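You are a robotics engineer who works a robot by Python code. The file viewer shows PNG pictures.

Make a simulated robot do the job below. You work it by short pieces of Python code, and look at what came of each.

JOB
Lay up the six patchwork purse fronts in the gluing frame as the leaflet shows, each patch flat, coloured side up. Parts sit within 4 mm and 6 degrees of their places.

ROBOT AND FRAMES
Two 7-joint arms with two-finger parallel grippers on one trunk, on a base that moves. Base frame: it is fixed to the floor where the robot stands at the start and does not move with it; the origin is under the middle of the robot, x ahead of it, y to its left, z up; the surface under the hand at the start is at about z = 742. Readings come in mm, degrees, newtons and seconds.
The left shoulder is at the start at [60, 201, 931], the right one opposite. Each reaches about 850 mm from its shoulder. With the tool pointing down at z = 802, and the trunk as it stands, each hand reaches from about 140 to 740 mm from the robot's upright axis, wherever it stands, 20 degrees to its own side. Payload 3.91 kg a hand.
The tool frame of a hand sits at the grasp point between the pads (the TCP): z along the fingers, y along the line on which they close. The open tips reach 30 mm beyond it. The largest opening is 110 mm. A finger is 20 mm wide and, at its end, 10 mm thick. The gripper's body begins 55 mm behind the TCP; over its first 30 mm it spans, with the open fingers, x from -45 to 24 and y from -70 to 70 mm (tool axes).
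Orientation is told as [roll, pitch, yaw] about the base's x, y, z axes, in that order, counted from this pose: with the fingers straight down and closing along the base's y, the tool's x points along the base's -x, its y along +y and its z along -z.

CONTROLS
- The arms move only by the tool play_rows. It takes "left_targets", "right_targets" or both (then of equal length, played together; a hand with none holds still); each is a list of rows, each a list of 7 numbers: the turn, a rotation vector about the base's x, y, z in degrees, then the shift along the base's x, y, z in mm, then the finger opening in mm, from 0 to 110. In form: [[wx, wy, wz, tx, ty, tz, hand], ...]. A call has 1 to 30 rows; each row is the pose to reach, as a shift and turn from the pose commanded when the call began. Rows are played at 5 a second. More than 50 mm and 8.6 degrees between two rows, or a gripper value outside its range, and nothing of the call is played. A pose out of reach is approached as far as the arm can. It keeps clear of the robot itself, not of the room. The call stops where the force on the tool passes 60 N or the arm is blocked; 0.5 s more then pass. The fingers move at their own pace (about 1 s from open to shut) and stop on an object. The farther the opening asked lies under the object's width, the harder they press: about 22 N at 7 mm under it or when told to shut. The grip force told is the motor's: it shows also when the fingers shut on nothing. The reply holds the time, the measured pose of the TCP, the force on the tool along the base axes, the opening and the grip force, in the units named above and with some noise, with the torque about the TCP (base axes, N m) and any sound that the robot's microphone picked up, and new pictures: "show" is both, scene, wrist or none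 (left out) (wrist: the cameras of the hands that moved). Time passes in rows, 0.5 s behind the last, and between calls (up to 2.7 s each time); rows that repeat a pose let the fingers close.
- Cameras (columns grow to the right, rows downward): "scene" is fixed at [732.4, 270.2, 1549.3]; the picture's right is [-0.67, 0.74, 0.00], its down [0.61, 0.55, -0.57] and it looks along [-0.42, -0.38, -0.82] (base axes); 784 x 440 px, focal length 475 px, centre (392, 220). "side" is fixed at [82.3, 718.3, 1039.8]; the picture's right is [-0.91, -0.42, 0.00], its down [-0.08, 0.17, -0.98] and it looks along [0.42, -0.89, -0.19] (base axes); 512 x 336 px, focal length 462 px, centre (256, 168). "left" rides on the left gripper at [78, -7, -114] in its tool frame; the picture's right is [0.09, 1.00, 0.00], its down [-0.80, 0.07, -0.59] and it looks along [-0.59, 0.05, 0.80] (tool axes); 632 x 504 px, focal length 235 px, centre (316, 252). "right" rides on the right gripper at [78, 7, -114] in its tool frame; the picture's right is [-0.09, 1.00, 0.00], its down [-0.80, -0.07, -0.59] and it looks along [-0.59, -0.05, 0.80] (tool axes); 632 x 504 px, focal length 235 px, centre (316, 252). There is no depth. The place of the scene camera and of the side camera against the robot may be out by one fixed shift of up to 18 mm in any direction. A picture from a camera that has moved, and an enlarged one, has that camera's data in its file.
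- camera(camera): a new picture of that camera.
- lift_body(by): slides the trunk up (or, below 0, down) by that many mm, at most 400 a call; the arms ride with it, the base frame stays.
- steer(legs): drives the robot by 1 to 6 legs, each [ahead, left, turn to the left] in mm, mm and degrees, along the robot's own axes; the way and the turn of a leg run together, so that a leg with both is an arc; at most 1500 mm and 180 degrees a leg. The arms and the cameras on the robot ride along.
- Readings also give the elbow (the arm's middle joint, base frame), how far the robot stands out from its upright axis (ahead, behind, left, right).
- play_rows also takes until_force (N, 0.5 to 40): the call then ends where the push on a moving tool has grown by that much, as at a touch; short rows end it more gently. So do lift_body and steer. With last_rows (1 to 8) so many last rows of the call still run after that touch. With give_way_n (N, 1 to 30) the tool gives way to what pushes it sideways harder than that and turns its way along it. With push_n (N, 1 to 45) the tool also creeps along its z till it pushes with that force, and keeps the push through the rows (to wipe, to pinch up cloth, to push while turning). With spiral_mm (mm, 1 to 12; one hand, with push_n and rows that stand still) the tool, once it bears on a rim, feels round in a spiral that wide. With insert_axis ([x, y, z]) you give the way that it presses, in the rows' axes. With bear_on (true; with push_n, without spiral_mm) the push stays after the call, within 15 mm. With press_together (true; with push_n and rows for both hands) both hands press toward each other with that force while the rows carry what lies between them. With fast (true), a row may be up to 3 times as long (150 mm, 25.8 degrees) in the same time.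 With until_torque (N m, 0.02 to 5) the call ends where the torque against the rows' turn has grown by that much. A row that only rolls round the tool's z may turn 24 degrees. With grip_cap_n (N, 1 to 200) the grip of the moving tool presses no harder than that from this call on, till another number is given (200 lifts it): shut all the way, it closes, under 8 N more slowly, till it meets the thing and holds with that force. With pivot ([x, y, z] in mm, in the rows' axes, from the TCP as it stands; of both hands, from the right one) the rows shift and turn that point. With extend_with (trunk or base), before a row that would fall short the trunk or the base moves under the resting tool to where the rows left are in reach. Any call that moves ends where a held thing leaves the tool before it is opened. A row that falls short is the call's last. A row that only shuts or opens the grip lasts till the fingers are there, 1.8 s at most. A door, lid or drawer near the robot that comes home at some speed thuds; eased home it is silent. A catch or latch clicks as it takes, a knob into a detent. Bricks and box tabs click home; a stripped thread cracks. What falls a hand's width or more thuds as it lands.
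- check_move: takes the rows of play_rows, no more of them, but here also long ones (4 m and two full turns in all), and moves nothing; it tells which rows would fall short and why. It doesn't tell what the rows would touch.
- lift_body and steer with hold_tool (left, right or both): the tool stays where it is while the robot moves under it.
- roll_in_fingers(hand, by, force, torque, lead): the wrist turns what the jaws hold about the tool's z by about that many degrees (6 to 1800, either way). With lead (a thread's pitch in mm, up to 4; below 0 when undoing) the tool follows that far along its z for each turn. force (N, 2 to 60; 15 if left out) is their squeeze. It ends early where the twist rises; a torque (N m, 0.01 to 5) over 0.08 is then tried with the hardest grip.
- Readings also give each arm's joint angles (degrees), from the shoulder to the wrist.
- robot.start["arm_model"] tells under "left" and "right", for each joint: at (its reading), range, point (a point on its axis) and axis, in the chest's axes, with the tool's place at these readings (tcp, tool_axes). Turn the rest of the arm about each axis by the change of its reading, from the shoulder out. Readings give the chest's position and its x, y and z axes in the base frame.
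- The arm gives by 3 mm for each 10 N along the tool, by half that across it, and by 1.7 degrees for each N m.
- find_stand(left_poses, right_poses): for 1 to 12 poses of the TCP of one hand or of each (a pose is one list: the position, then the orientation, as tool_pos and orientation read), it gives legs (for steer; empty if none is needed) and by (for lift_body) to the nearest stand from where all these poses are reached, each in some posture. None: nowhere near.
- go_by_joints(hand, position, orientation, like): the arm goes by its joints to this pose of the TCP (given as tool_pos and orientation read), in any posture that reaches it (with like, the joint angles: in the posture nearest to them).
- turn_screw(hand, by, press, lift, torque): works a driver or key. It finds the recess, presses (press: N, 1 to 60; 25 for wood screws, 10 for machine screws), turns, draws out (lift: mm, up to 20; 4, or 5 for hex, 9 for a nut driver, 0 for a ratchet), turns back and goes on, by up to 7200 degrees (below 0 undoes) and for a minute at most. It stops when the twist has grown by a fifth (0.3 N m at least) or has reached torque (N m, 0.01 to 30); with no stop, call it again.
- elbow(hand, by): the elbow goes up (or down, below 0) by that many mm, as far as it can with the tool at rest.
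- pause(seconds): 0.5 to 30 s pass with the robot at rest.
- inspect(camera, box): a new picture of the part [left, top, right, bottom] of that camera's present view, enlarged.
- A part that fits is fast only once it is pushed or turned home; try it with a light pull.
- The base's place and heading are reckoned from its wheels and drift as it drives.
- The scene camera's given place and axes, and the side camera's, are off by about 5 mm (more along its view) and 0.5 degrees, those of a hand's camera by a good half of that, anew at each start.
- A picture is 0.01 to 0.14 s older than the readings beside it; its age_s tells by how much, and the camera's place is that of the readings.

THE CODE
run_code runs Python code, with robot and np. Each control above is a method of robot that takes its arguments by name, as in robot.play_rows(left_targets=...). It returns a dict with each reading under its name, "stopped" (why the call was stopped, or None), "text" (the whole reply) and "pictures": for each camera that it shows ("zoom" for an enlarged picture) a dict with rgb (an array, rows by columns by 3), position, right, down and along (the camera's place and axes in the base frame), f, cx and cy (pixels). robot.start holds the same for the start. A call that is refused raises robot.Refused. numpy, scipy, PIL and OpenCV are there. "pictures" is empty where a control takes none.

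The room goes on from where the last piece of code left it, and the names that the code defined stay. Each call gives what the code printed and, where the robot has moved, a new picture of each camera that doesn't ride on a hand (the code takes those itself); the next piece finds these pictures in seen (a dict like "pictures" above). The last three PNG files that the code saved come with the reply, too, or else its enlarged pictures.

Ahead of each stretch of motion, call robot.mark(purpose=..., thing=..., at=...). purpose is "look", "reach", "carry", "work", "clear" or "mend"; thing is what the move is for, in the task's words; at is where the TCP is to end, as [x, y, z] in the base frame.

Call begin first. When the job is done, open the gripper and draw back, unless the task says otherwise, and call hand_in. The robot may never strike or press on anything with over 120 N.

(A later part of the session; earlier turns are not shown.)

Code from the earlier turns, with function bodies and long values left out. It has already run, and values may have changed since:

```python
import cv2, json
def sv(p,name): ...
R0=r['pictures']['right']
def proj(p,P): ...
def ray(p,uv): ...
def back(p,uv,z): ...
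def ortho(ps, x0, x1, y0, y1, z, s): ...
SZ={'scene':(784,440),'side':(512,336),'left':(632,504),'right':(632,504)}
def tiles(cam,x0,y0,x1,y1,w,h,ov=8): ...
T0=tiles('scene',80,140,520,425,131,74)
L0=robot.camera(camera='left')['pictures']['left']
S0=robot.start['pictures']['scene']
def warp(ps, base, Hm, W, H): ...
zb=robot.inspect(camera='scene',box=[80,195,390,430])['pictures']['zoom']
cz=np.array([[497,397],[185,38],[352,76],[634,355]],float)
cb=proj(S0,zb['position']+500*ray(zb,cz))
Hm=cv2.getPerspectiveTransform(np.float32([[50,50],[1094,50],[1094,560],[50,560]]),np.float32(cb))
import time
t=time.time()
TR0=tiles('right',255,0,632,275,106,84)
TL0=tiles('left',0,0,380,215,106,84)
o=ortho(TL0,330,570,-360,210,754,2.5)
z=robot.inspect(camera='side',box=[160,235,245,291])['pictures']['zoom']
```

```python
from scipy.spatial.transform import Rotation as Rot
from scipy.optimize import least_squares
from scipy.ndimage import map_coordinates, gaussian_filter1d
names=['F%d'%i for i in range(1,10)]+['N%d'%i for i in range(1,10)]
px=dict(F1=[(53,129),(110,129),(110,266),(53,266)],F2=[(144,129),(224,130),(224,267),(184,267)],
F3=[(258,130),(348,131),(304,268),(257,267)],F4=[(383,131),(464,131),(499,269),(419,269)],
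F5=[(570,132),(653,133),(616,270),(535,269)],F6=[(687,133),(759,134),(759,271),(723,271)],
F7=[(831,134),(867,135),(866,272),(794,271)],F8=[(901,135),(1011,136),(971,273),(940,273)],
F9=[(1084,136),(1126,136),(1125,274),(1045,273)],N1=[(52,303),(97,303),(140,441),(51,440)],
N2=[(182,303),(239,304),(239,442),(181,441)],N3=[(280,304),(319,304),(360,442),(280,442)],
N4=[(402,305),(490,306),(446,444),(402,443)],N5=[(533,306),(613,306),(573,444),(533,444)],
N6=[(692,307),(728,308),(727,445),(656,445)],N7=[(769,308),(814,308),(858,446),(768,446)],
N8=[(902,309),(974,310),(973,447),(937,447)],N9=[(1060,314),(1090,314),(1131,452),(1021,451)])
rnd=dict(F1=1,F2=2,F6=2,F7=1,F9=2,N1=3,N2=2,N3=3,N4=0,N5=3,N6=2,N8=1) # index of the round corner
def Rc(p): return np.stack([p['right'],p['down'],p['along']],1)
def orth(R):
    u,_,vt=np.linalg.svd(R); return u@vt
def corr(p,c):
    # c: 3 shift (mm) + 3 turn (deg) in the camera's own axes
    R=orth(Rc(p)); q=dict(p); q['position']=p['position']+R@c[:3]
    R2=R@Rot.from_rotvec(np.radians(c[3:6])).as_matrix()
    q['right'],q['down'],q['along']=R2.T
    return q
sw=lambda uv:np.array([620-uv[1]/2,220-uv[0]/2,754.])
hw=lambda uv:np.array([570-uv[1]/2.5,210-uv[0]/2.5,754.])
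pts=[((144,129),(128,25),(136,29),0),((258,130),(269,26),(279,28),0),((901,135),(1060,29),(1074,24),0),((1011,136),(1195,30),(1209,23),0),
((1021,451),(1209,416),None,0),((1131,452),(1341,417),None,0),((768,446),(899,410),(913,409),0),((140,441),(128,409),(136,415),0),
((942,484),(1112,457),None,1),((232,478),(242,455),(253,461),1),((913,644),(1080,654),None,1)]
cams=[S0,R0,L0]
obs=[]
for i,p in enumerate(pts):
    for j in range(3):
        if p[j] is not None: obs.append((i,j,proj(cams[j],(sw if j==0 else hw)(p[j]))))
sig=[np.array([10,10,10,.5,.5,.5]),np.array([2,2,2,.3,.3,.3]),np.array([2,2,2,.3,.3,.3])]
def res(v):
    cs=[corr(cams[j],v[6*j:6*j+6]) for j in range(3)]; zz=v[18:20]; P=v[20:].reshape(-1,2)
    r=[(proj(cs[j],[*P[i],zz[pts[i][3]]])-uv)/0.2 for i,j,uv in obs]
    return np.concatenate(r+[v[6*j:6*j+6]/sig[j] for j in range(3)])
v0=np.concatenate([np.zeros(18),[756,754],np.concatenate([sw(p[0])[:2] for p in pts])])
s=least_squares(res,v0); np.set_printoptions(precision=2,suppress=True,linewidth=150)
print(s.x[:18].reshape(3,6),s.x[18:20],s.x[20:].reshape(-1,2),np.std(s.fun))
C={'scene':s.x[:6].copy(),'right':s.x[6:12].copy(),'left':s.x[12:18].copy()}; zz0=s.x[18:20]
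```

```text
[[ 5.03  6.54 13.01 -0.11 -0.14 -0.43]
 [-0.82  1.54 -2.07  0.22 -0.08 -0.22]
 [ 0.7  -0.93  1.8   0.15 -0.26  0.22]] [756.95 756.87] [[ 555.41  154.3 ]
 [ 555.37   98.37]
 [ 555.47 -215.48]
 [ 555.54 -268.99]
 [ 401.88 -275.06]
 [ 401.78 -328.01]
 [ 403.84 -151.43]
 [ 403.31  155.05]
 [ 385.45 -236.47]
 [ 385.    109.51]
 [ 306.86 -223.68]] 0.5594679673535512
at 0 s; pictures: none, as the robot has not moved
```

```python
cS=corr(S0,C['scene'])
PAT={}
for n in names:
    W=np.array([back(cS,proj(S0,sw(q)),zz0[0]) for q in px[n]])
    c=W[:,:2].mean(0)
    PAT[n]=np.array([c[0],c[1],0.,*(W[:,1]-c[1])])   # cx,cy,yaw, y of TL,TR,BR,BL
G=dict(L=67.,zp=zz0[0],zf=zz0[1],fx=301.5,fy=-63.5,fyaw=0.,ch=69.,cw=99.,bx=10.,by=12.,ox=10.,oy=12.5)
GK=list(G)
def rz(a):
    a=np.radians(a); return np.array([[np.cos(a),-np.sin(a)],[np.sin(a),np.cos(a)]])
def poly(p,g):
    h=g['L']/2
    return np.array([[h,p[3]],[h,p[4]],[-h,p[5]],[-h,p[6]]])@rz(p[2]).T+p[:2]
def cellc(r,c,g): # r 0 far,1 near; c 0 left..2 right ; in frame coords
    return np.array([(0.5-r)*(g['ch']+g['bx']),(1-c)*(g['cw']+g['by'])])
def f2w(q,g): return np.asarray(q)@rz(g['fyaw']).T+[g['fx'],g['fy']]
def edges(key,P,g):
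    # returns list of (a,b,z,trim a, trim b); material lies to the right... outward normal = left of a->b rotated
    if key=='frame':
        E=[]; hx=g['ch']+g['bx']/2+g['ox']; hy=1.5*g['cw']+g['by']+g['oy']
        q=f2w([[hx,hy],[hx,-hy],[-hx,-hy],[-hx,hy]],g)
        for i in range(4): E.append((q[i],q[(i+1)%4],g['zf'],4,4))
        for r in range(2):
            for c in range(3):
                hx=g['ch']/2; hy=g['cw']/2
                q=f2w(cellc(r,c,g)+np.array([[hx,hy],[-hx,hy],[-hx,-hy],[hx,-hy]]),g)
                for i in range(4): E.append((q[i],q[(i+1)%4],g['zf'],4,4))
        return E
    q=poly(P[key],g); tr=[2.5]*4
    if key in rnd: tr[rnd[key]]=14; tr[3-rnd[key]]=4
    return [(q[i],q[(i+1)%4],g['zp'],tr[i],tr[(i+1)%4]) for i in range(4)]
def nrm(a,b):
    t=(b-a)/np.linalg.norm(b-a); return t,np.array([-t[1],t[0]])
def prof(tl,m,t,n,z,hl,rng,st=0.05):
    # colour profile across an edge at m, averaged over +-hl
    s=np.arange(-rng,rng+1e-6,st); u=np.linspace(-hl,hl,15)
    Gd=m+s[:,None,None]*n+u[None,:,None]*t; Gd=np.concatenate([Gd,np.full(Gd.shape[:2]+(1,),z)],-1)
    best=None;bm=2
    cs=Gd[[0,0,-1,-1],[0,-1,0,-1]]
    for p in tl:
        if ((cs-p['position'])@p['along']).min()<10: continue
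        uv=proj(p,cs); h,w=p['rgb'].shape[:2]
        mm=min(uv.min(),w-uv[:,0].max(),h-uv[:,1].max())
        if mm>2: mm=mm+p['f']
        if mm>bm: bm=mm;best=p
    if best is None: return None,None,None
    uv=(proj(best,Gd)-0.5).astype(np.float32)
    im=cv2.remap(best['rgb'],uv[...,0],uv[...,1],cv2.INTER_CUBIC).astype(float)
    mmpx=np.linalg.norm(Gd[0,0]-best['position'])/best['f']
    return s,im.mean(1),mmpx
def vcam(V,c=None):
    c=C[V['cam']] if c is None else c
    return corr(V['ref'],c)
def measure(V,keys,rng=1.5,thr=25,seg=12):
    tl=[corr(p,C[V['cam']]) for p in V['tiles']]; cam=vcam(V); R=Rc(cam); out=[]
    for key in keys:
        for ei,(a,b,z,ta,tb) in enumerate(edges(key,PAT,G)):
            t,n=nrm(a,b); Ln=np.linalg.norm(b-a)-ta-tb
            if Ln<2: continue
            k=max(2,int(Ln/seg)) if Ln>10 else 1
            for j in range(k):
                m=a+t*(ta+(j+.5)*Ln/k)
                d=cam['position']-[*m,z]
                if (d[:2]@n)/d[2]>0.04: continue
                s,pr,mmpx=prof(tl,m,t,n,z,min(4,Ln/k/2),rng+1)
                if s is None: continue
                gr=np.linalg.norm(gaussian_filter1d(pr,max(0.1,mmpx*0.6)/0.05,axis=0,order=1),axis=1)/0.05
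                ok=np.abs(s)<=rng; i=np.argmax(gr*ok)
                if abs(s[i])>rng-0.1 or gr[i]*max(mmpx,.2)*3<thr: continue
                dd=0.5*(gr[i-1]-gr[i+1])/(gr[i-1]-2*gr[i]+gr[i+1])
                Pw=np.array([*(m+n*(s[i]+dd*0.05)),z]); dc=R.T@(Pw-cam['position'])
                out.append((key,ei,dc/dc[2]))
    V['obs']=out; return len(out)
VIEWS=[dict(cam='scene',ref=T0[0],tiles=T0),dict(cam='right',ref=TR0[0],tiles=TR0),dict(cam='left',ref=TL0[0],tiles=TL0)]
CK=['scene','right','left']
SIG=dict(scene=np.array([10,10,10,.5,.5,.5]),right=np.array([2,2,2,.3,.3,.3]),left=np.array([2,2,2,.3,.3,.3]))
def fit(views,pats,verbose=True,vs=(0.15,0.04)):
    global G
    nv=len(views)
    v0=np.concatenate([C[k] for k in CK]+[[G[k] for k in GK]]+[PAT[n] for n in pats]+[np.zeros(6*nv)])
    grp=[]
    for V in views:
        d={}
        for key,ei,dc in V['obs']: d.setdefault(key,[]).append((ei,dc))
        grp.append({k:(np.array([e for e,_ in x]),np.array([c for _,c in x])) for k,x in d.items()})
    def un(v):
        c={k:v[6*i:6*i+6] for i,k in enumerate(CK)}; o=6*len(CK)
        g=dict(zip(GK,v[o:o+len(GK)])); o+=len(GK)
        P=dict(PAT)
        for n in pats: P[n]=v[o:o+7]; o+=7
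        return c,g,P,v[o:].reshape(nv,6)
    def rs(v,split=False):
        c,g,P,dv=un(v); r=[]; EE={}
        for V,gr,d in zip(views,grp,dv):
            cam=corr(V['ref'],c[V['cam']]+d); R=Rc(cam); rr=[]
            for key,(ei,dc) in gr.items():
                if key not in EE:
                    E=edges(key,P,g); A=np.array([e[0] for e in E]); T=np.array([e[1] for e in E])-A; T/=np.linalg.norm(T,axis=1)[:,None]
                    EE[key]=(A,np.stack([-T[:,1],T[:,0]],1),E[0][2])
                A,N,z=EE[key]; D=dc@R.T; W=cam['position'][:2]+D[:,:2]*((z-cam['position'][2])/D[:,2:])
                rr.append(((W-A[ei])*N[ei]).sum(1))
            r.append(np.concatenate(rr))
        if split: return r
        r=np.concatenate(r)/0.1
        r=np.sign(r)*np.sqrt(2*np.log1p(r*r/2))
        pri=[c[k]/SIG[k] for k in CK]+[(dv/np.array([vs[0]]*3+[vs[1]]*3)).ravel()]
        for n in pats: pri+= [[P[n][3:].sum()*10,P[n][2]/1.],(P[n][3:]-PAT[n][3:])/2,(P[n][:2]-PAT[n][:2])/5]
        pri.append([(g[k]-G[k])/5 for k in GK])
        return np.concatenate([r]+pri)
    s=least_squares(rs,v0,max_nfev=25,x_scale='jac'); c,g,P,dv=un(s.x)
    for k in CK: C[k]=c[k].copy()
    G={k:float(x) for k,x in g.items()}
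    for n in pats: PAT[n]=P[n].copy()
    if verbose:
        cov=np.sqrt(np.diag(np.linalg.pinv(s.jac.T@s.jac)))
        for i,k in enumerate(CK): print(k,C[k],'+-',cov[6*i:6*i+6])
        print({k:(round(x,2),round(float(e),2)) for (k,x),e in zip(G.items(),cov[18:])})
        for V,r,d in zip(views,rs(s.x,True),dv): print(V['cam'],len(r),'med',np.round(np.median(np.abs(r)),3),d)
t=time.time()
for rng in (2,1.0,0.6):
    print([measure(V,['frame']+names,rng) for V in VIEWS]); fit(VIEWS,names,rng==0.6)
for n in names: print(n,PAT[n],'top',round(PAT[n][3]-PAT[n][4],1),'bot',round(PAT[n][6]-PAT[n][5],1))
print(time.time()-t)
```

```text
[186, 229, 176]
[185, 227, 171]
[184, 228, 176]
scene [ 6.72  3.65 14.37 -0.28 -0.28 -0.27] +- [1.44 1.19 2.83 0.05 0.09 0.12]
right [-0.22  2.17 -2.29  0.18 -0.14 -0.19] +- [1.24 1.17 1.27 0.05 0.09 0.11]
left [ 0.42 -1.62  2.   -0.08 -0.38  0.22] +- [1.17 1.13 1.22 0.05 0.09 0.11]
{'L': (66.88, 0.27), 'zp': (758.43, 1.77), 'zf': (758.25, 1.77), 'fx': (302.18, 1.01), 'fy': (-63.77, 0.93), 'fyaw': (-0.01, 0.13), 'ch': (68.89, 0.28), 'cw': (98.6, 0.4), 'bx': (9.99, 0.05), 'by': (11.93, 0.08), 'ox': (9.83, 0.05), 'oy': (12.76, 0.07)}
scene 184 med 0.014 [ 0.  0.  0. -0. -0. -0.]
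right 228 med 0.017 [-0.    0.01 -0.01  0.   -0.   -0.  ]
left 176 med 0.016 [ 0.   -0.01  0.01 -0.   -0.01  0.  ]
F1 [522.24 183.57   0.37  13.64 -14.11 -13.72  14.19] top 27.7 bot 27.9
F2 [522.2  128.65   0.    24.73 -14.93 -14.93   5.13] top 39.7 bot 20.1
F3 [522.18  80.88   0.08  16.58 -27.53  -5.8   16.75] top 44.1 bot 22.6
F4 [522.16   8.17   0.26  28.71 -11.34 -28.76  11.39] top 40.1 bot 40.1
F5 [522.14 -65.91   0.3   11.88 -29.28 -11.21  28.62] top 41.2 bot 39.8
F6 [ 522.11 -133.64    0.06   22.22  -13.39  -13.23    4.39] top 35.6 bot 17.6
F7 [ 522.04 -185.58   -0.1     4.6   -13.32  -13.46   22.17] top 17.9 bot 35.6
F8 [ 522.08 -242.25   -0.02   26.93  -27.     -7.35    7.42] top 53.9 bot 14.8
F9 [ 522.15 -310.36    0.43    4.71  -15.14  -14.6    25.03] top 19.8 bot 39.6
N1 [437.37 181.17  -0.14  16.53  -5.53 -27.35  16.35] top 22.1 bot 43.7
N2 [437.37 120.17  -0.19  13.99 -13.87 -13.99  13.87] top 27.9 bot 27.9
N3 [437.4   71.54   0.3   14.71  -5.34 -24.53  15.16] top 20.1 bot 39.7
N4 [437.34  10.52  -0.44  16.63 -26.98  -5.83  16.18] top 43.6 bot 22.0
N5 [437.25 -51.46   0.12  14.82 -24.83  -4.97  14.98] top 39.7 bot 19.9
N6 [ 437.28 -118.35    0.24    4.46  -13.63  -13.31   22.48] top 18.1 bot 35.8
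N7 [ 437.25 -168.38   -0.43   16.69   -5.54  -27.63   16.48] top 22.2 bot 44.1
N8 [ 437.22 -238.24   -0.15   21.93  -13.04  -13.26    4.37] top 35.0 bot 17.6
N9 [ 435.44 -301.24    0.5     7.3    -7.21  -26.99   26.9 ] top 14.5 bot 53.9
12.290838718414307
at 0 s; pictures: none, as the robot has not moved
```

```python
za=robot.inspect(camera='right',box=[175,195,281,279])['pictures']['zoom']
zb=robot.inspect(camera='right',box=[370,185,476,269])['pictures']['zoom']
sv(np.hstack([za['rgb'],zb['rgb']]),'a.png')
zc=robot.inspect(camera='side',box=[140,80,226,136])['pictures']['zoom']
zd=robot.inspect(camera='side',box=[285,75,371,131])['pictures']['zoom']
sv(cv2.resize(np.hstack([zc['rgb'],zd['rgb']]),None,fx=1.5,fy=1.5,interpolation=cv2.INTER_CUBIC),'b.png')
ze=robot.inspect(camera='scene',box=[262,72,393,146])['pictures']['zoom']; sv(ze,'c.png')
for hand in ('right','left'):
  for yaw in (90,-90):
    for pos in ([522,184,790],[437,181,790],[522,-310,790],[262,80,790],[262,-210,790],[342,80,790],[342,-210,790]):
        r=robot.find_stand(**{hand+'_poses':[pos+[0,0,yaw]]})
        print(hand,yaw,pos,r['text'][:120].replace('\n',' | '))
```

```text
right 90 [522, 184, 790] legs: [[75.0, 75.0, 0.0]] | by: 100.0
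right 90 [437, 181, 790] legs: [[75.0, 0.0, 0.0]] | by: 100.0
right 90 [522, -310, 790] legs: [] | by: 0.0
right 90 [262, 80, 790] legs: [] | by: 0.0
right 90 [262, -210, 790] legs: [] | by: 0.0
right 90 [342, 80, 790] legs: [] | by: 0.0
right 90 [342, -210, 790] legs: [] | by: 0.0
right -90 [522, 184, 790] legs: [[75.0, 75.0, 0.0]] | by: 100.0
right -90 [437, 181, 790] legs: [[75.0, 0.0, 0.0]] | by: 100.0
right -90 [522, -310, 790] legs: [] | by: 0.0
right -90 [262, 80, 790] legs: [] | by: 0.0
right -90 [262, -210, 790] legs: [] | by: 0.0
right -90 [342, 80, 790] legs: [] | by: 0.0
right -90 [342, -210, 790] legs: [] | by: 0.0
left 90 [522, 184, 790] legs: [] | by: 0.0
left 90 [437, 181, 790] legs: [] | by: 0.0
left 90 [522, -310, 790] legs: [[150.0, -150.0, 0.0]] | by: 100.0
left 90 [262, 80, 790] legs: [] | by: 0.0
left 90 [262, -210, 790] legs: [] | by: 0.0
left 90 [342, 80, 790] legs: [] | by: 0.0
left 90 [342, -210, 790] legs: [] | by: 100.0
left -90 [522, 184, 790] legs: [] | by: 0.0
left -90 [437, 181, 790] legs: [] | by: 0.0
left -90 [522, -310, 790] legs: [[150.0, -150.0, 0.0]] | by: 100.0
left -90 [262, 80, 790] legs: [] | by: 0.0
left -90 [262, -210, 790] legs: [] | by: 0.0
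left -90 [342, 80, 790] legs: [] | by: 0.0
left -90 [342, -210, 790] legs: [] | by: 100.0
at 0 s; pictures: scene, side, a.png, b.png, c.png
```

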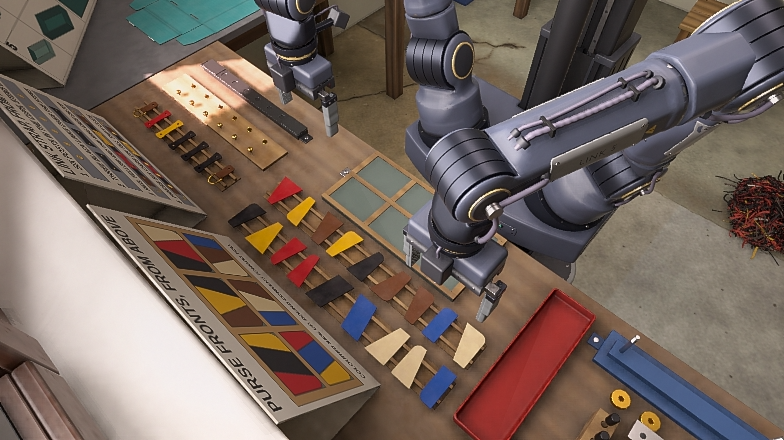

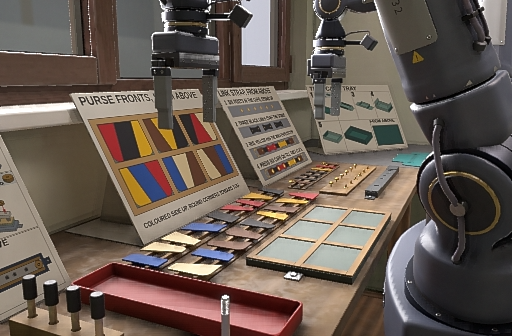

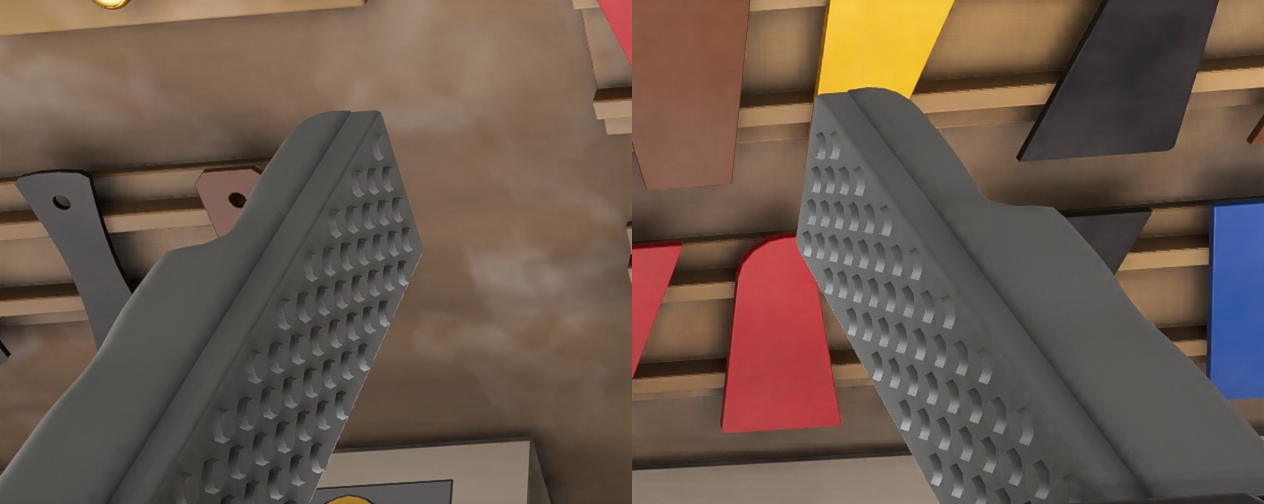

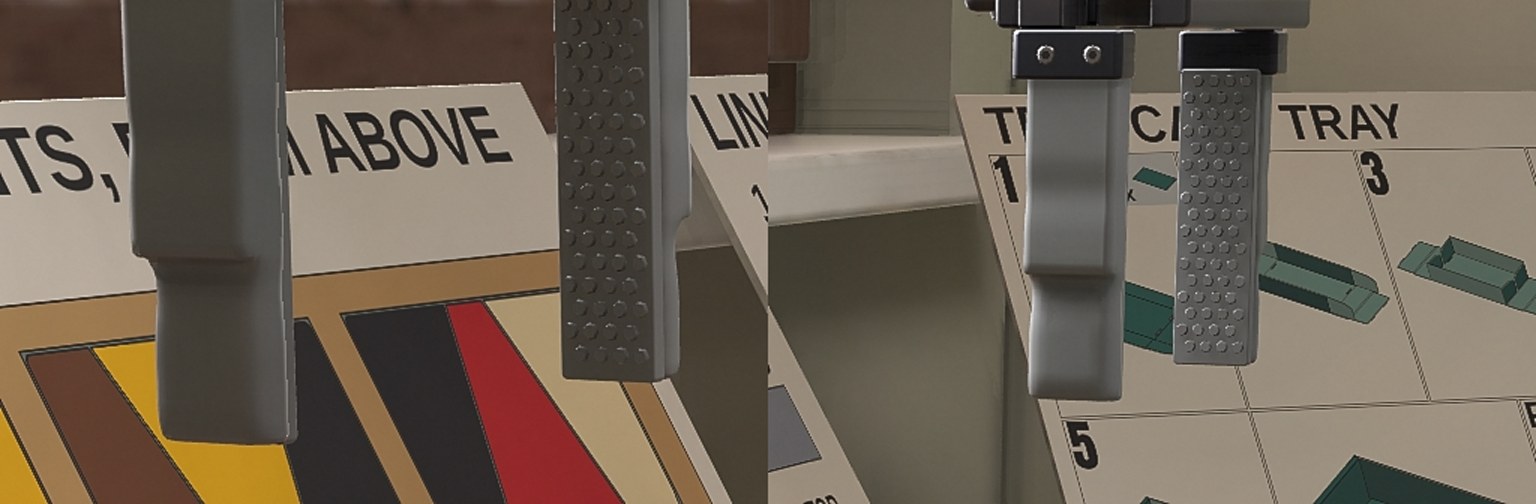

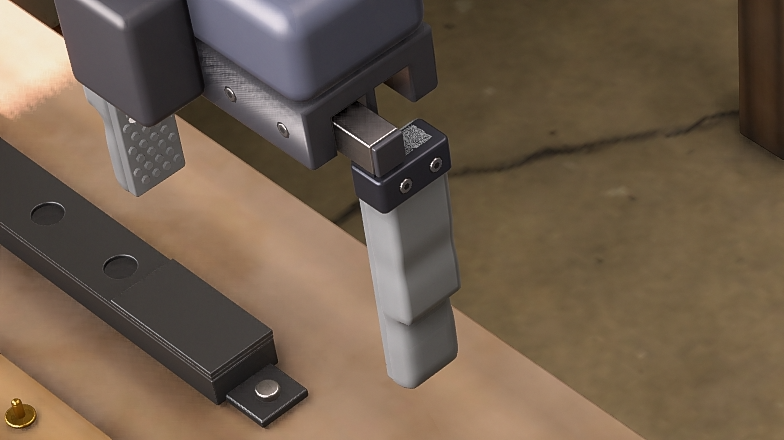

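```python
R_DOWN=np.diag([-1.,1,-1])
def Rtool(o): return Rot.from_euler('xyz',o,degrees=True).as_matrix()@R_DOWN
st=robot.pause if False else None
rr=robot.camera(camera='right'); print(rr.keys())
tp=np.array(robot.start['right_tool_pos']); Rt=Rtool(robot.start['right_orientation'])
for z,sy in ((za,-1),(zb,1)):
    for c in (np.zeros(6),C['right']):
        print(sy,proj(corr(z,c),[tp+Rt@[sx*10,sy*55,30] for sx in (1,-1)]).ravel())
LAY={(0,0):['F7','F5','N6'],(0,1):['N3','F8','F9'],(0,2):['N5','N9','F2'],(1,0):['N8','F4','F6'],(1,1):['F1','F3','N4'],(1,2):['N1','N7','N2']}
FLIP={'F1','F7','N4','N7','N8'}
def shape(n):
    p=PAT[n]; q=poly(p,G)-p[:2]   # as it lies, ends taken as parallel to the racks
    y=q[:,1]
    return -y[[2,3,0,1]] if n in FLIP else y
def places():
    D={}
    for (r,c),ns in LAY.items():
        S=[shape(n) for n in ns]; mid=[((s[0]+s[3])/2,(s[1]+s[2])/2) for s in S]
        free=G['cw']-sum(a-b for a,b in mid); gw=free*0.22; gi=free*0.28
        y=G['cw']/2-gw
        for n,(a,b) in zip(ns,mid):
            D[n]=cellc(r,c,G)+[0,y-a]; y-=a-b+gi
    return D
DST=places()
for k,ns in LAY.items():
    S=[shape(n)+DST[n][1] for n in ns]; yc=cellc(*k,G)[1]
    print(k,[(n,f2w(DST[n],G).round(1).tolist()) for n in ns],'gaps top',np.array([yc+G['cw']/2-S[0][0],S[0][1]-S[1][0],S[1][1]-S[2][0],S[2][1]-yc+G['cw']/2]),'bot',np.array([yc+G['cw']/2-S[0][3],S[0][2]-S[1][3],S[1][2]-S[2][3],S[2][2]-yc+G['cw']/2]))
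P0={h:np.array(robot.start[h+'_tool_pos']) for h in ('left','right')}
def row(h,pos,yaw,g=75): return [0,0,yaw,*(np.array(pos)-P0[h]),g]
park={'right':[330,-430,980],'left':[380,380,980]}
def chk(h,seq):
    o='left' if h=='right' else 'right'
    rows=[row(h,[*P0[h][:2],P0[h][2]-20],0)]+[row(h,p,y) for p,y in seq]
    r=robot.check_move(**{h+'_targets':rows,o+'_targets':[row(o,park[o],0,110)]*len(rows)})
    print(h,seq,'->',r['text'])
chk('right',[([522,129,820],90),([522,129,785],90)])
chk('right',[([342,80,820],90),([342,80,785],90),([262,80,785],90),([522,8,785],90)])
chk('left',[([522,129,785],-90),([342,-208,820],-90),([342,-208,785],-90)])
chk('left',[([437,120,785],-90),([262,-208,820],-90),([262,-208,785],-90)])
chk('right',[([437,120,820],90),([437,120,785],90)])
```

```text
dict_keys(['stopped', 'text', 'taken', 'pictures'])
-1 [353.13 111.08 401.39 257.71]
-1 [366.89  98.8  413.19 244.46]
1 [169.17  89.63 149.06 247.05]
1 [168.56  80.74 148.73 236.97]
(0, 0) [('F7', [341.6, 81.7]), ('F5', [341.6, 46.8]), ('N6', [341.6, 11.9])] gaps top [0.95 0.58 1.24 0.95] bot [0.98 1.88 1.22 0.98]
(0, 1) [('N3', [341.6, -30.4]), ('F8', [341.6, -63.8]), ('F9', [341.6, -97.2])] gaps top [1.07 1.32 1.37 1.  ] bot [0.97 1.28 1.23 1.04]
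(0, 2) [('N5', [341.6, -140.9]), ('N9', [341.6, -174.3]), ('F2', [341.6, -207.6])] gaps top [1.05 0.97 1.71 1.05] bot [1.04 1.68 0.95 1.04]
(1, 0) [('N8', [262.8, 81.7]), ('F4', [262.8, 46.9]), ('F6', [262.8, 12.0])] gaps top [1.21 1.45 1.47 1.19] bot [1.25 1.68 1.66 1.27]
(1, 1) [('F1', [262.7, -29.4]), ('F3', [262.7, -61.3]), ('N4', [262.7, -95.6])] gaps top [1.   1.28 1.32 0.99] bot [1.04 1.32 1.29 1.05]
(1, 2) [('N1', [262.7, -142.5]), ('N7', [262.7, -176.8]), ('N2', [262.7, -208.6])] gaps top [1.03 1.35 1.23 0.98] bot [1.04 1.28 1.4  1.08]
right [([522, 129, 820], 90), ([522, 129, 785], 90)] -> every row is in reach
right [([342, 80, 820], 90), ([342, 80, 785], 90), ([262, 80, 785], 90), ([522, 8, 785], 90)] -> every row is in reach
left [([522, 129, 785], -90), ([342, -208, 820], -90), ([342, -208, 785], -90)] -> every row is in reach
left [([437, 120, 785], -90), ([262, -208, 820], -90), ([262, -208, 785], -90)] -> every row is in reach
right [([437, 120, 820], 90), ([437, 120, 785], 90)] -> every row is in reach
at 0 s; pictures: scene, side
```

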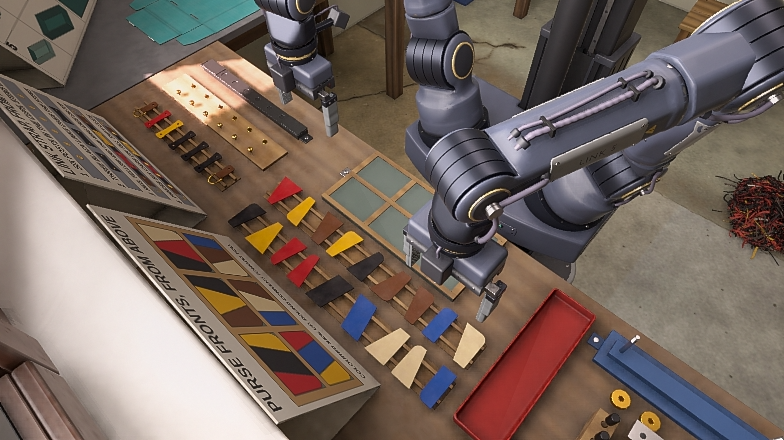

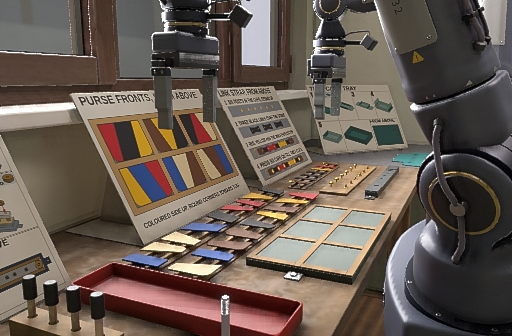

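```python
ST={h:dict(pos=np.array(robot.start[h+'_tool_pos'],float),ori=np.array(robot.start[h+'_orientation'],float),g=110.) for h in ('left','right')}
LOG=[]
def upd(r):
    for h in ('left','right'):
        if h+'_tool_pos' in r:
            ST[h]['pos']=np.array(r[h+'_tool_pos'],float); ST[h]['ori']=np.array(r[h+'_orientation'],float)
    LOG.append({k:v for k,v in r.items() if k!='pictures'}); return r
def show(r,h):
    print(h,'t',r['time_s'],'pos',r[h+'_tool_pos'],'ori',r[h+'_orientation'],'F',r[h+'_contact_force'],'grip',r[h+'_grip_width'],r[h+'_grasp_force'],'stop',r['stopped'])
    extra=[l for l in r['text'].split('\n') if not any(l.startswith(k) for k in ('left_','right_','time_s','trunk','robot x','stands','chest'))]
    if extra: print('   ',extra)
def ss(x): x=np.clip(x,0,1); return x*x*(3-2*x)
def mkrows(h,P,yaws,gs,fr=None,end=None):
    # P absolute positions, yaws absolute; the lean is levelled out along the way
    p0=ST[h]['pos']; o=ST[h]['ori']; R0_=Rot.from_euler('xyz',o,degrees=True); rows=[]
    n=len(P); end=(0,0) if end is None else end
    for i,(p,y,g) in enumerate(zip(P,yaws,gs)):
        f=(i+1)/n if fr is None else fr[i]
        Rn=Rot.from_euler('xyz',[o[0]*(1-f)+end[0]*f,o[1]*(1-f)+end[1]*f,y],degrees=True)
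        rv=np.degrees((Rn*R0_.inv()).as_rotvec())
        rows.append([float(x) for x in (*rv,*(np.array(p)-p0),g)])
    return rows
def ease(n,a=0.25):
    t=np.linspace(0,1,400); v=np.minimum(1,np.minimum(t,1-t)/a+0.08); s=np.cumsum(v); s=(s-s[0])/(s[-1]-s[0])
    return np.interp(np.arange(1,n+1)/n,t,s)
def direct(h,p1,y1,g1,n):
    p0=ST[h]['pos']; y0=ST[h]['ori'][2]; s=ease(n); g0=ST[h]['g']
    return mkrows(h,[p0+(np.array(p1)-p0)*x for x in s],y0+(y1-y0)*s,[g1]*n,s)
def play(show_=None,**kw):
    r=robot.play_rows(**kw); upd(r)
    for h in ('left','right'):
        if h+'_targets' in kw: ST[h]['g']=kw[h+'_targets'][-1][6]; show(r,h)
    return r
pL=[PAT['F1'][0],PAT['F1'][1],850]; pR=[PAT['N9'][0],PAT['N9'][1],930]
rl=direct('left',pL,90,75,15); rr_=direct('right',pR,90,75,15)
print(robot.check_move(left_targets=rl,right_targets=rr_)['text'])
robot.mark(purpose='reach',thing='blue patch',at=[float(pL[0]),float(pL[1]),785.])
r=play(left_targets=rl,right_targets=rr_,show='wrist'); print(r['text'])
sv(r['pictures']['left'],'a.png'); sv(r['pictures']['right'],'b.png')
```

```text
every row is in reach
left t 4.1 pos [520.8, 182.8, 851.6] ori [0.1, 0.0, 90.1] F [0.0, 0.0, -0.1] grip 75.1 0.1 stop None
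    ["left joints allow a turn about the tool's z of: [300.0, -120.0]", "right joints allow a turn about the tool's z of: [270.0, -90.0]"]
right t 4.1 pos [435.2, -300.9, 930.3] ori [0.2, -0.2, 89.9] F [0.0, -0.1, 1.0] grip 75.0 0.1 stop None
    ["left joints allow a turn about the tool's z of: [300.0, -120.0]", "right joints allow a turn about the tool's z of: [270.0, -90.0]"]
time_s: 4.1
left_tool_pos: [520.8, 182.8, 851.6]
left_orientation: [0.1, 0.0, 90.1]
left_contact_force: [0.0, 0.0, -0.1]
left_ft_torque: [-0.01, 0.03, -0.04]
left_grip_width: 75.1
left_grasp_force: 0.1
left_joint angles: [-20.8, 37.0, -20.0, 85.8, -9.4, 60.8, 99.3]
left_elbow: [250.3, 226.1, 1210.3]
right_tool_pos: [435.2, -300.9, 930.3]
right_orientation: [0.2, -0.2, 89.9]
right_contact_force: [0.0, -0.1, 1.0]
right_ft_torque: [0.03, 0.03, -0.02]
right_grip_width: 75.0
right_grasp_force: 0.1
right_joint angles: [8.1, 13.7, 5.4, 95.2, -22.2, 71.6, -85.7]
right_elbow: [140.5, -325.7, 1233.7]
left joints allow a turn about the tool's z of: [300.0, -120.0]
right joints allow a turn about the tool's z of: [270.0, -90.0]
trunk travel left (down, up): [-375.0, 215.0]
robot x, y, heading: [-2.8, -0.3, 0.1]
stands out: [577.0, 287.0, 292.0, 405.0]
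chest position: [1.4, -0.3, 930.9]
chest axes: [[1.0, 0.0, -0.0019], [0.0, 1.0, 0.0004], [0.0019, -0.0004, 1.0]]
at 4 s; pictures: scene, side, a.png, b.png
```

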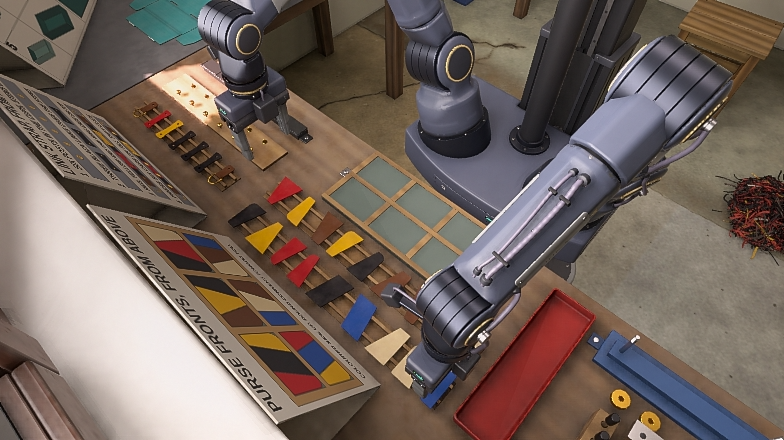

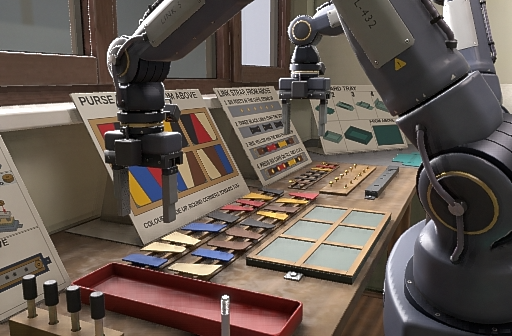

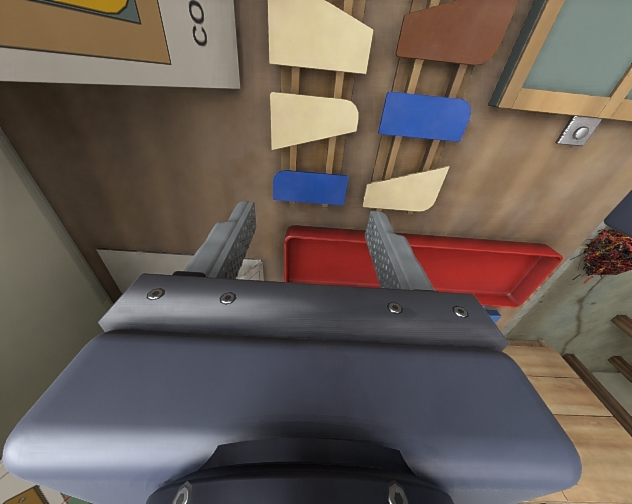

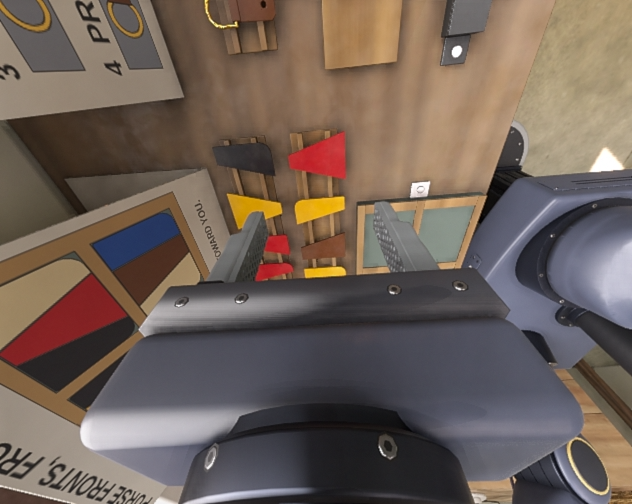

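```python
def view(cam,box,w=158,h=126,keys=None):
    T=tiles(cam,*box,w,h,ov=14)
    V=dict(cam=cam,ref=T[0],tiles=T)
    if cam in ST: V['pos']=ST[cam]['pos'].copy(); V['ori']=ST[cam]['ori'].copy(); V['g']=ST[cam]['g']
    return V
VL1=view('left',[215,0,632,290]); VR1=view('right',[205,120,495,285],106,84)
VS1=view('scene',[315,145,500,290],131,74)
VIEWS+= [VL1,VR1,VS1]
for rng in (2.5,1.0,0.6):
    print([measure(V,['frame']+names,rng) for V in VIEWS]); fit(VIEWS,names,rng==0.6)
for n in names: print(n,PAT[n],'top',round(PAT[n][3]-PAT[n][4],1),'bot',round(PAT[n][6]-PAT[n][5],1))
def overlay(V,x0,x1,y0,y1,s=3,keys=None,z=None):
    z=G['zp'] if z is None else z
    o=ortho([corr(p,C[V['cam']]) for p in V['tiles']],x0,x1,y0,y1,z,s)
    for k in (keys or ['frame']+names):
        for a,b,_,_,_ in edges(k,PAT,G):
            f=lambda q:(int(((y1-q[1])*s-.5)*16),int(((x1-q[0])*s-.5)*16))
            cv2.line(o,f(a),f(b),(0,255,0),1,cv2.LINE_AA,4)
    return o
sv(overlay(VL1,250,570,40,230),'a.png'); sv(overlay(VR1,210,570,-350,-100),'b.png')
```

```text
[188, 228, 171, 40, 50, 124]
[184, 210, 176, 63, 64, 125]
[184, 167, 150, 63, 51, 125]
scene [ 6.53  6.06  7.73 -0.26 -0.21 -0.08] +- [0.61 0.82 1.18 0.03 0.05 0.04]
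right [-1.25  1.17 -3.27  0.17 -0.23 -0.05] +- [0.29 0.82 1.06 0.04 0.04 0.04]
left [ 3.05 -0.89  2.92 -0.05 -0.45  0.37] +- [0.22 0.8  1.06 0.05 0.04 0.04]
{'L': (67.63, 0.06), 'zp': (754.74, 1.32), 'zf': (754.58, 1.32), 'fx': (301.41, 0.18), 'fy': (-62.72, 0.2), 'fyaw': (-0.21, 0.04), 'ch': (69.6, 0.06), 'cw': (99.66, 0.08), 'bx': (10.09, 0.03), 'by': (12.04, 0.06), 'ox': (9.95, 0.03), 'oy': (12.91, 0.03)}
scene 184 med 0.016 [-0.03 -0.02 -0.01 -0.    0.   -0.  ]
right 167 med 0.019 [ 0.04 -0.16  0.17  0.03 -0.04  0.02]
left 150 med 0.016 [-0.04  0.16 -0.18 -0.02 -0.04  0.02]
left 63 med 0.015 [ 0.06 -0.17  0.2   0.02  0.03 -0.02]
right 51 med 0.025 [-0.05  0.16 -0.19 -0.03  0.04 -0.02]
scene 125 med 0.019 [ 0.03  0.03  0.01  0.   -0.    0.  ]
F1 [524.63 186.46   0.15  13.84 -14.26 -13.9   14.32] top 28.1 bot 28.2
F2 [524.36 130.97  -0.19  25.04 -15.11 -15.11   5.18] top 40.2 bot 20.3
F3 [524.16  82.69  -0.09  16.79 -27.83  -5.87  16.92] top 44.6 bot 22.8
F4 [523.89   9.21   0.08  29.01 -11.46 -29.04  11.49] top 40.5 bot 40.5
F5 [523.58 -65.62   0.07  12.01 -29.58 -11.35  28.92] top 41.6 bot 40.3
F6 [ 523.29 -134.13   -0.1    22.34  -13.58  -13.3     4.54] top 35.9 bot 17.8
F7 [ 523.1  -186.63   -0.26    4.6   -13.45  -13.54   22.4 ] top 18.0 bot 35.9
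F8 [ 522.94 -244.2    -0.24   27.04  -27.02   -7.15    7.13] top 54.1 bot 14.3
F9 [ 522.72 -312.81    0.18    4.41  -15.2   -14.71   25.51] top 19.6 bot 40.2
N1 [438.86 184.32  -0.21  16.65  -5.66 -27.57  16.58] top 22.3 bot 44.2
N2 [438.64 122.66  -0.39  14.17 -14.   -14.16  13.99] top 28.2 bot 28.1
N3 [438.5   73.54   0.2   14.81  -5.45 -24.73  15.36] top 20.3 bot 40.1
N4 [438.11  11.87  -0.1   16.74 -27.59  -5.59  16.44] top 44.3 bot 22.0
N5 [437.91 -50.76  -0.05  14.95 -25.12  -5.    15.17] top 40.1 bot 20.2
N6 [ 437.68 -118.38   -0.1     4.53  -13.7   -13.5    22.67] top 18.2 bot 36.2
N7 [ 437.49 -168.91   -0.26   16.63   -5.77  -27.66   16.8 ] top 22.4 bot 44.5
N8 [ 437.18 -239.52   -0.36   22.4   -13.19  -13.43    4.22] top 35.6 bot 17.6
N9 [ 435.19 -303.2     0.36    7.36   -7.34  -27.26   27.24] top 14.7 bot 54.5
at 4 s; pictures: a.png, b.png
```

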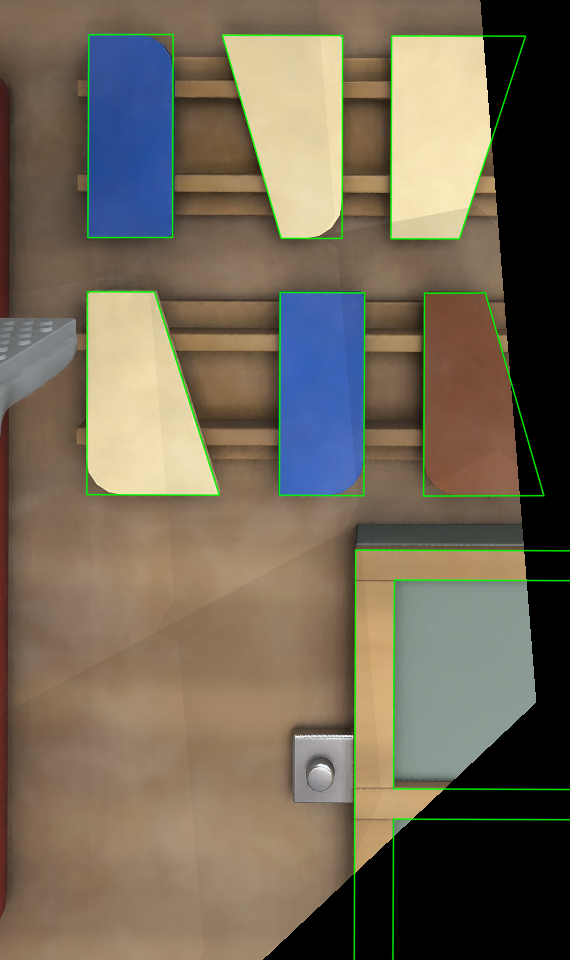

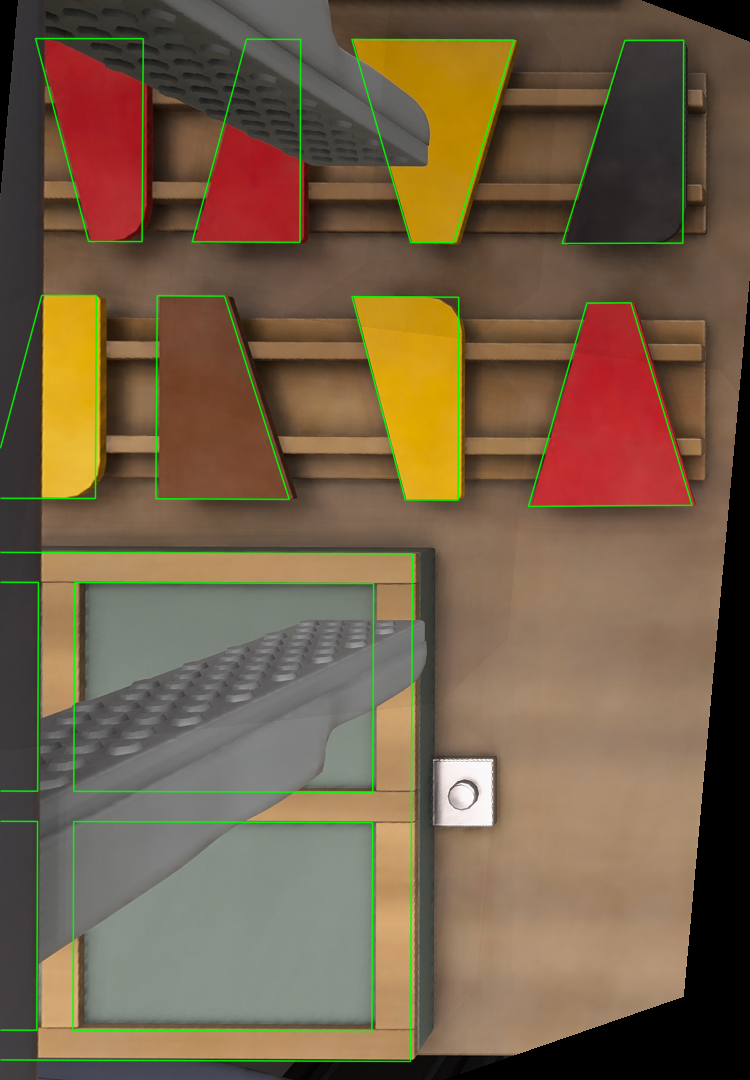

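```python
fl=[robot.inspect(camera='left',box=b)['pictures']['zoom'] for b in ([195,185,301,269],[330,190,436,274])]
fr=[robot.inspect(camera='right',box=b)['pictures']['zoom'] for b in ([200,195,306,279],[335,185,441,269])]
def fing(z,h,pos,ori,g,sy):
    Rt=Rtool(ori); q=corr(z,C[h]); im=z['rgb'].copy()
    P=proj(q,[pos+Rt@np.array(v) for v in ([10,sy*(g/2+4),30],[10,sy*g/2,30],[-10,sy*g/2,30],[-10,sy*g/2,0])])
    c=P[1:3].mean(0); x0,y0=int(c[0]-80),int(c[1]-110)
    im=cv2.resize(im[y0:y0+220,x0:x0+160],None,fx=2.4,fy=2.4,interpolation=cv2.INTER_CUBIC)
    Q=((P-[x0,y0])*2.4-.5)*16
    cv2.polylines(im,[Q.astype(np.int32)],False,(0,255,0),1,cv2.LINE_AA,4); return im
ims=[fing(z,'left',ST['left']['pos'],ST['left']['ori'],75,sy) for z,sy in zip(fl,(-1,1))]+[fing(z,'right',ST['right']['pos'],ST['right']['ori'],75,sy) for z,sy in zip(fr,(-1,1))]
sv(np.hstack(ims),'a.png')
sv(np.hstack([z['rgb'] for z in fl]),'b.png')
```

```text
at 4 s; pictures: a.png, b.png
```

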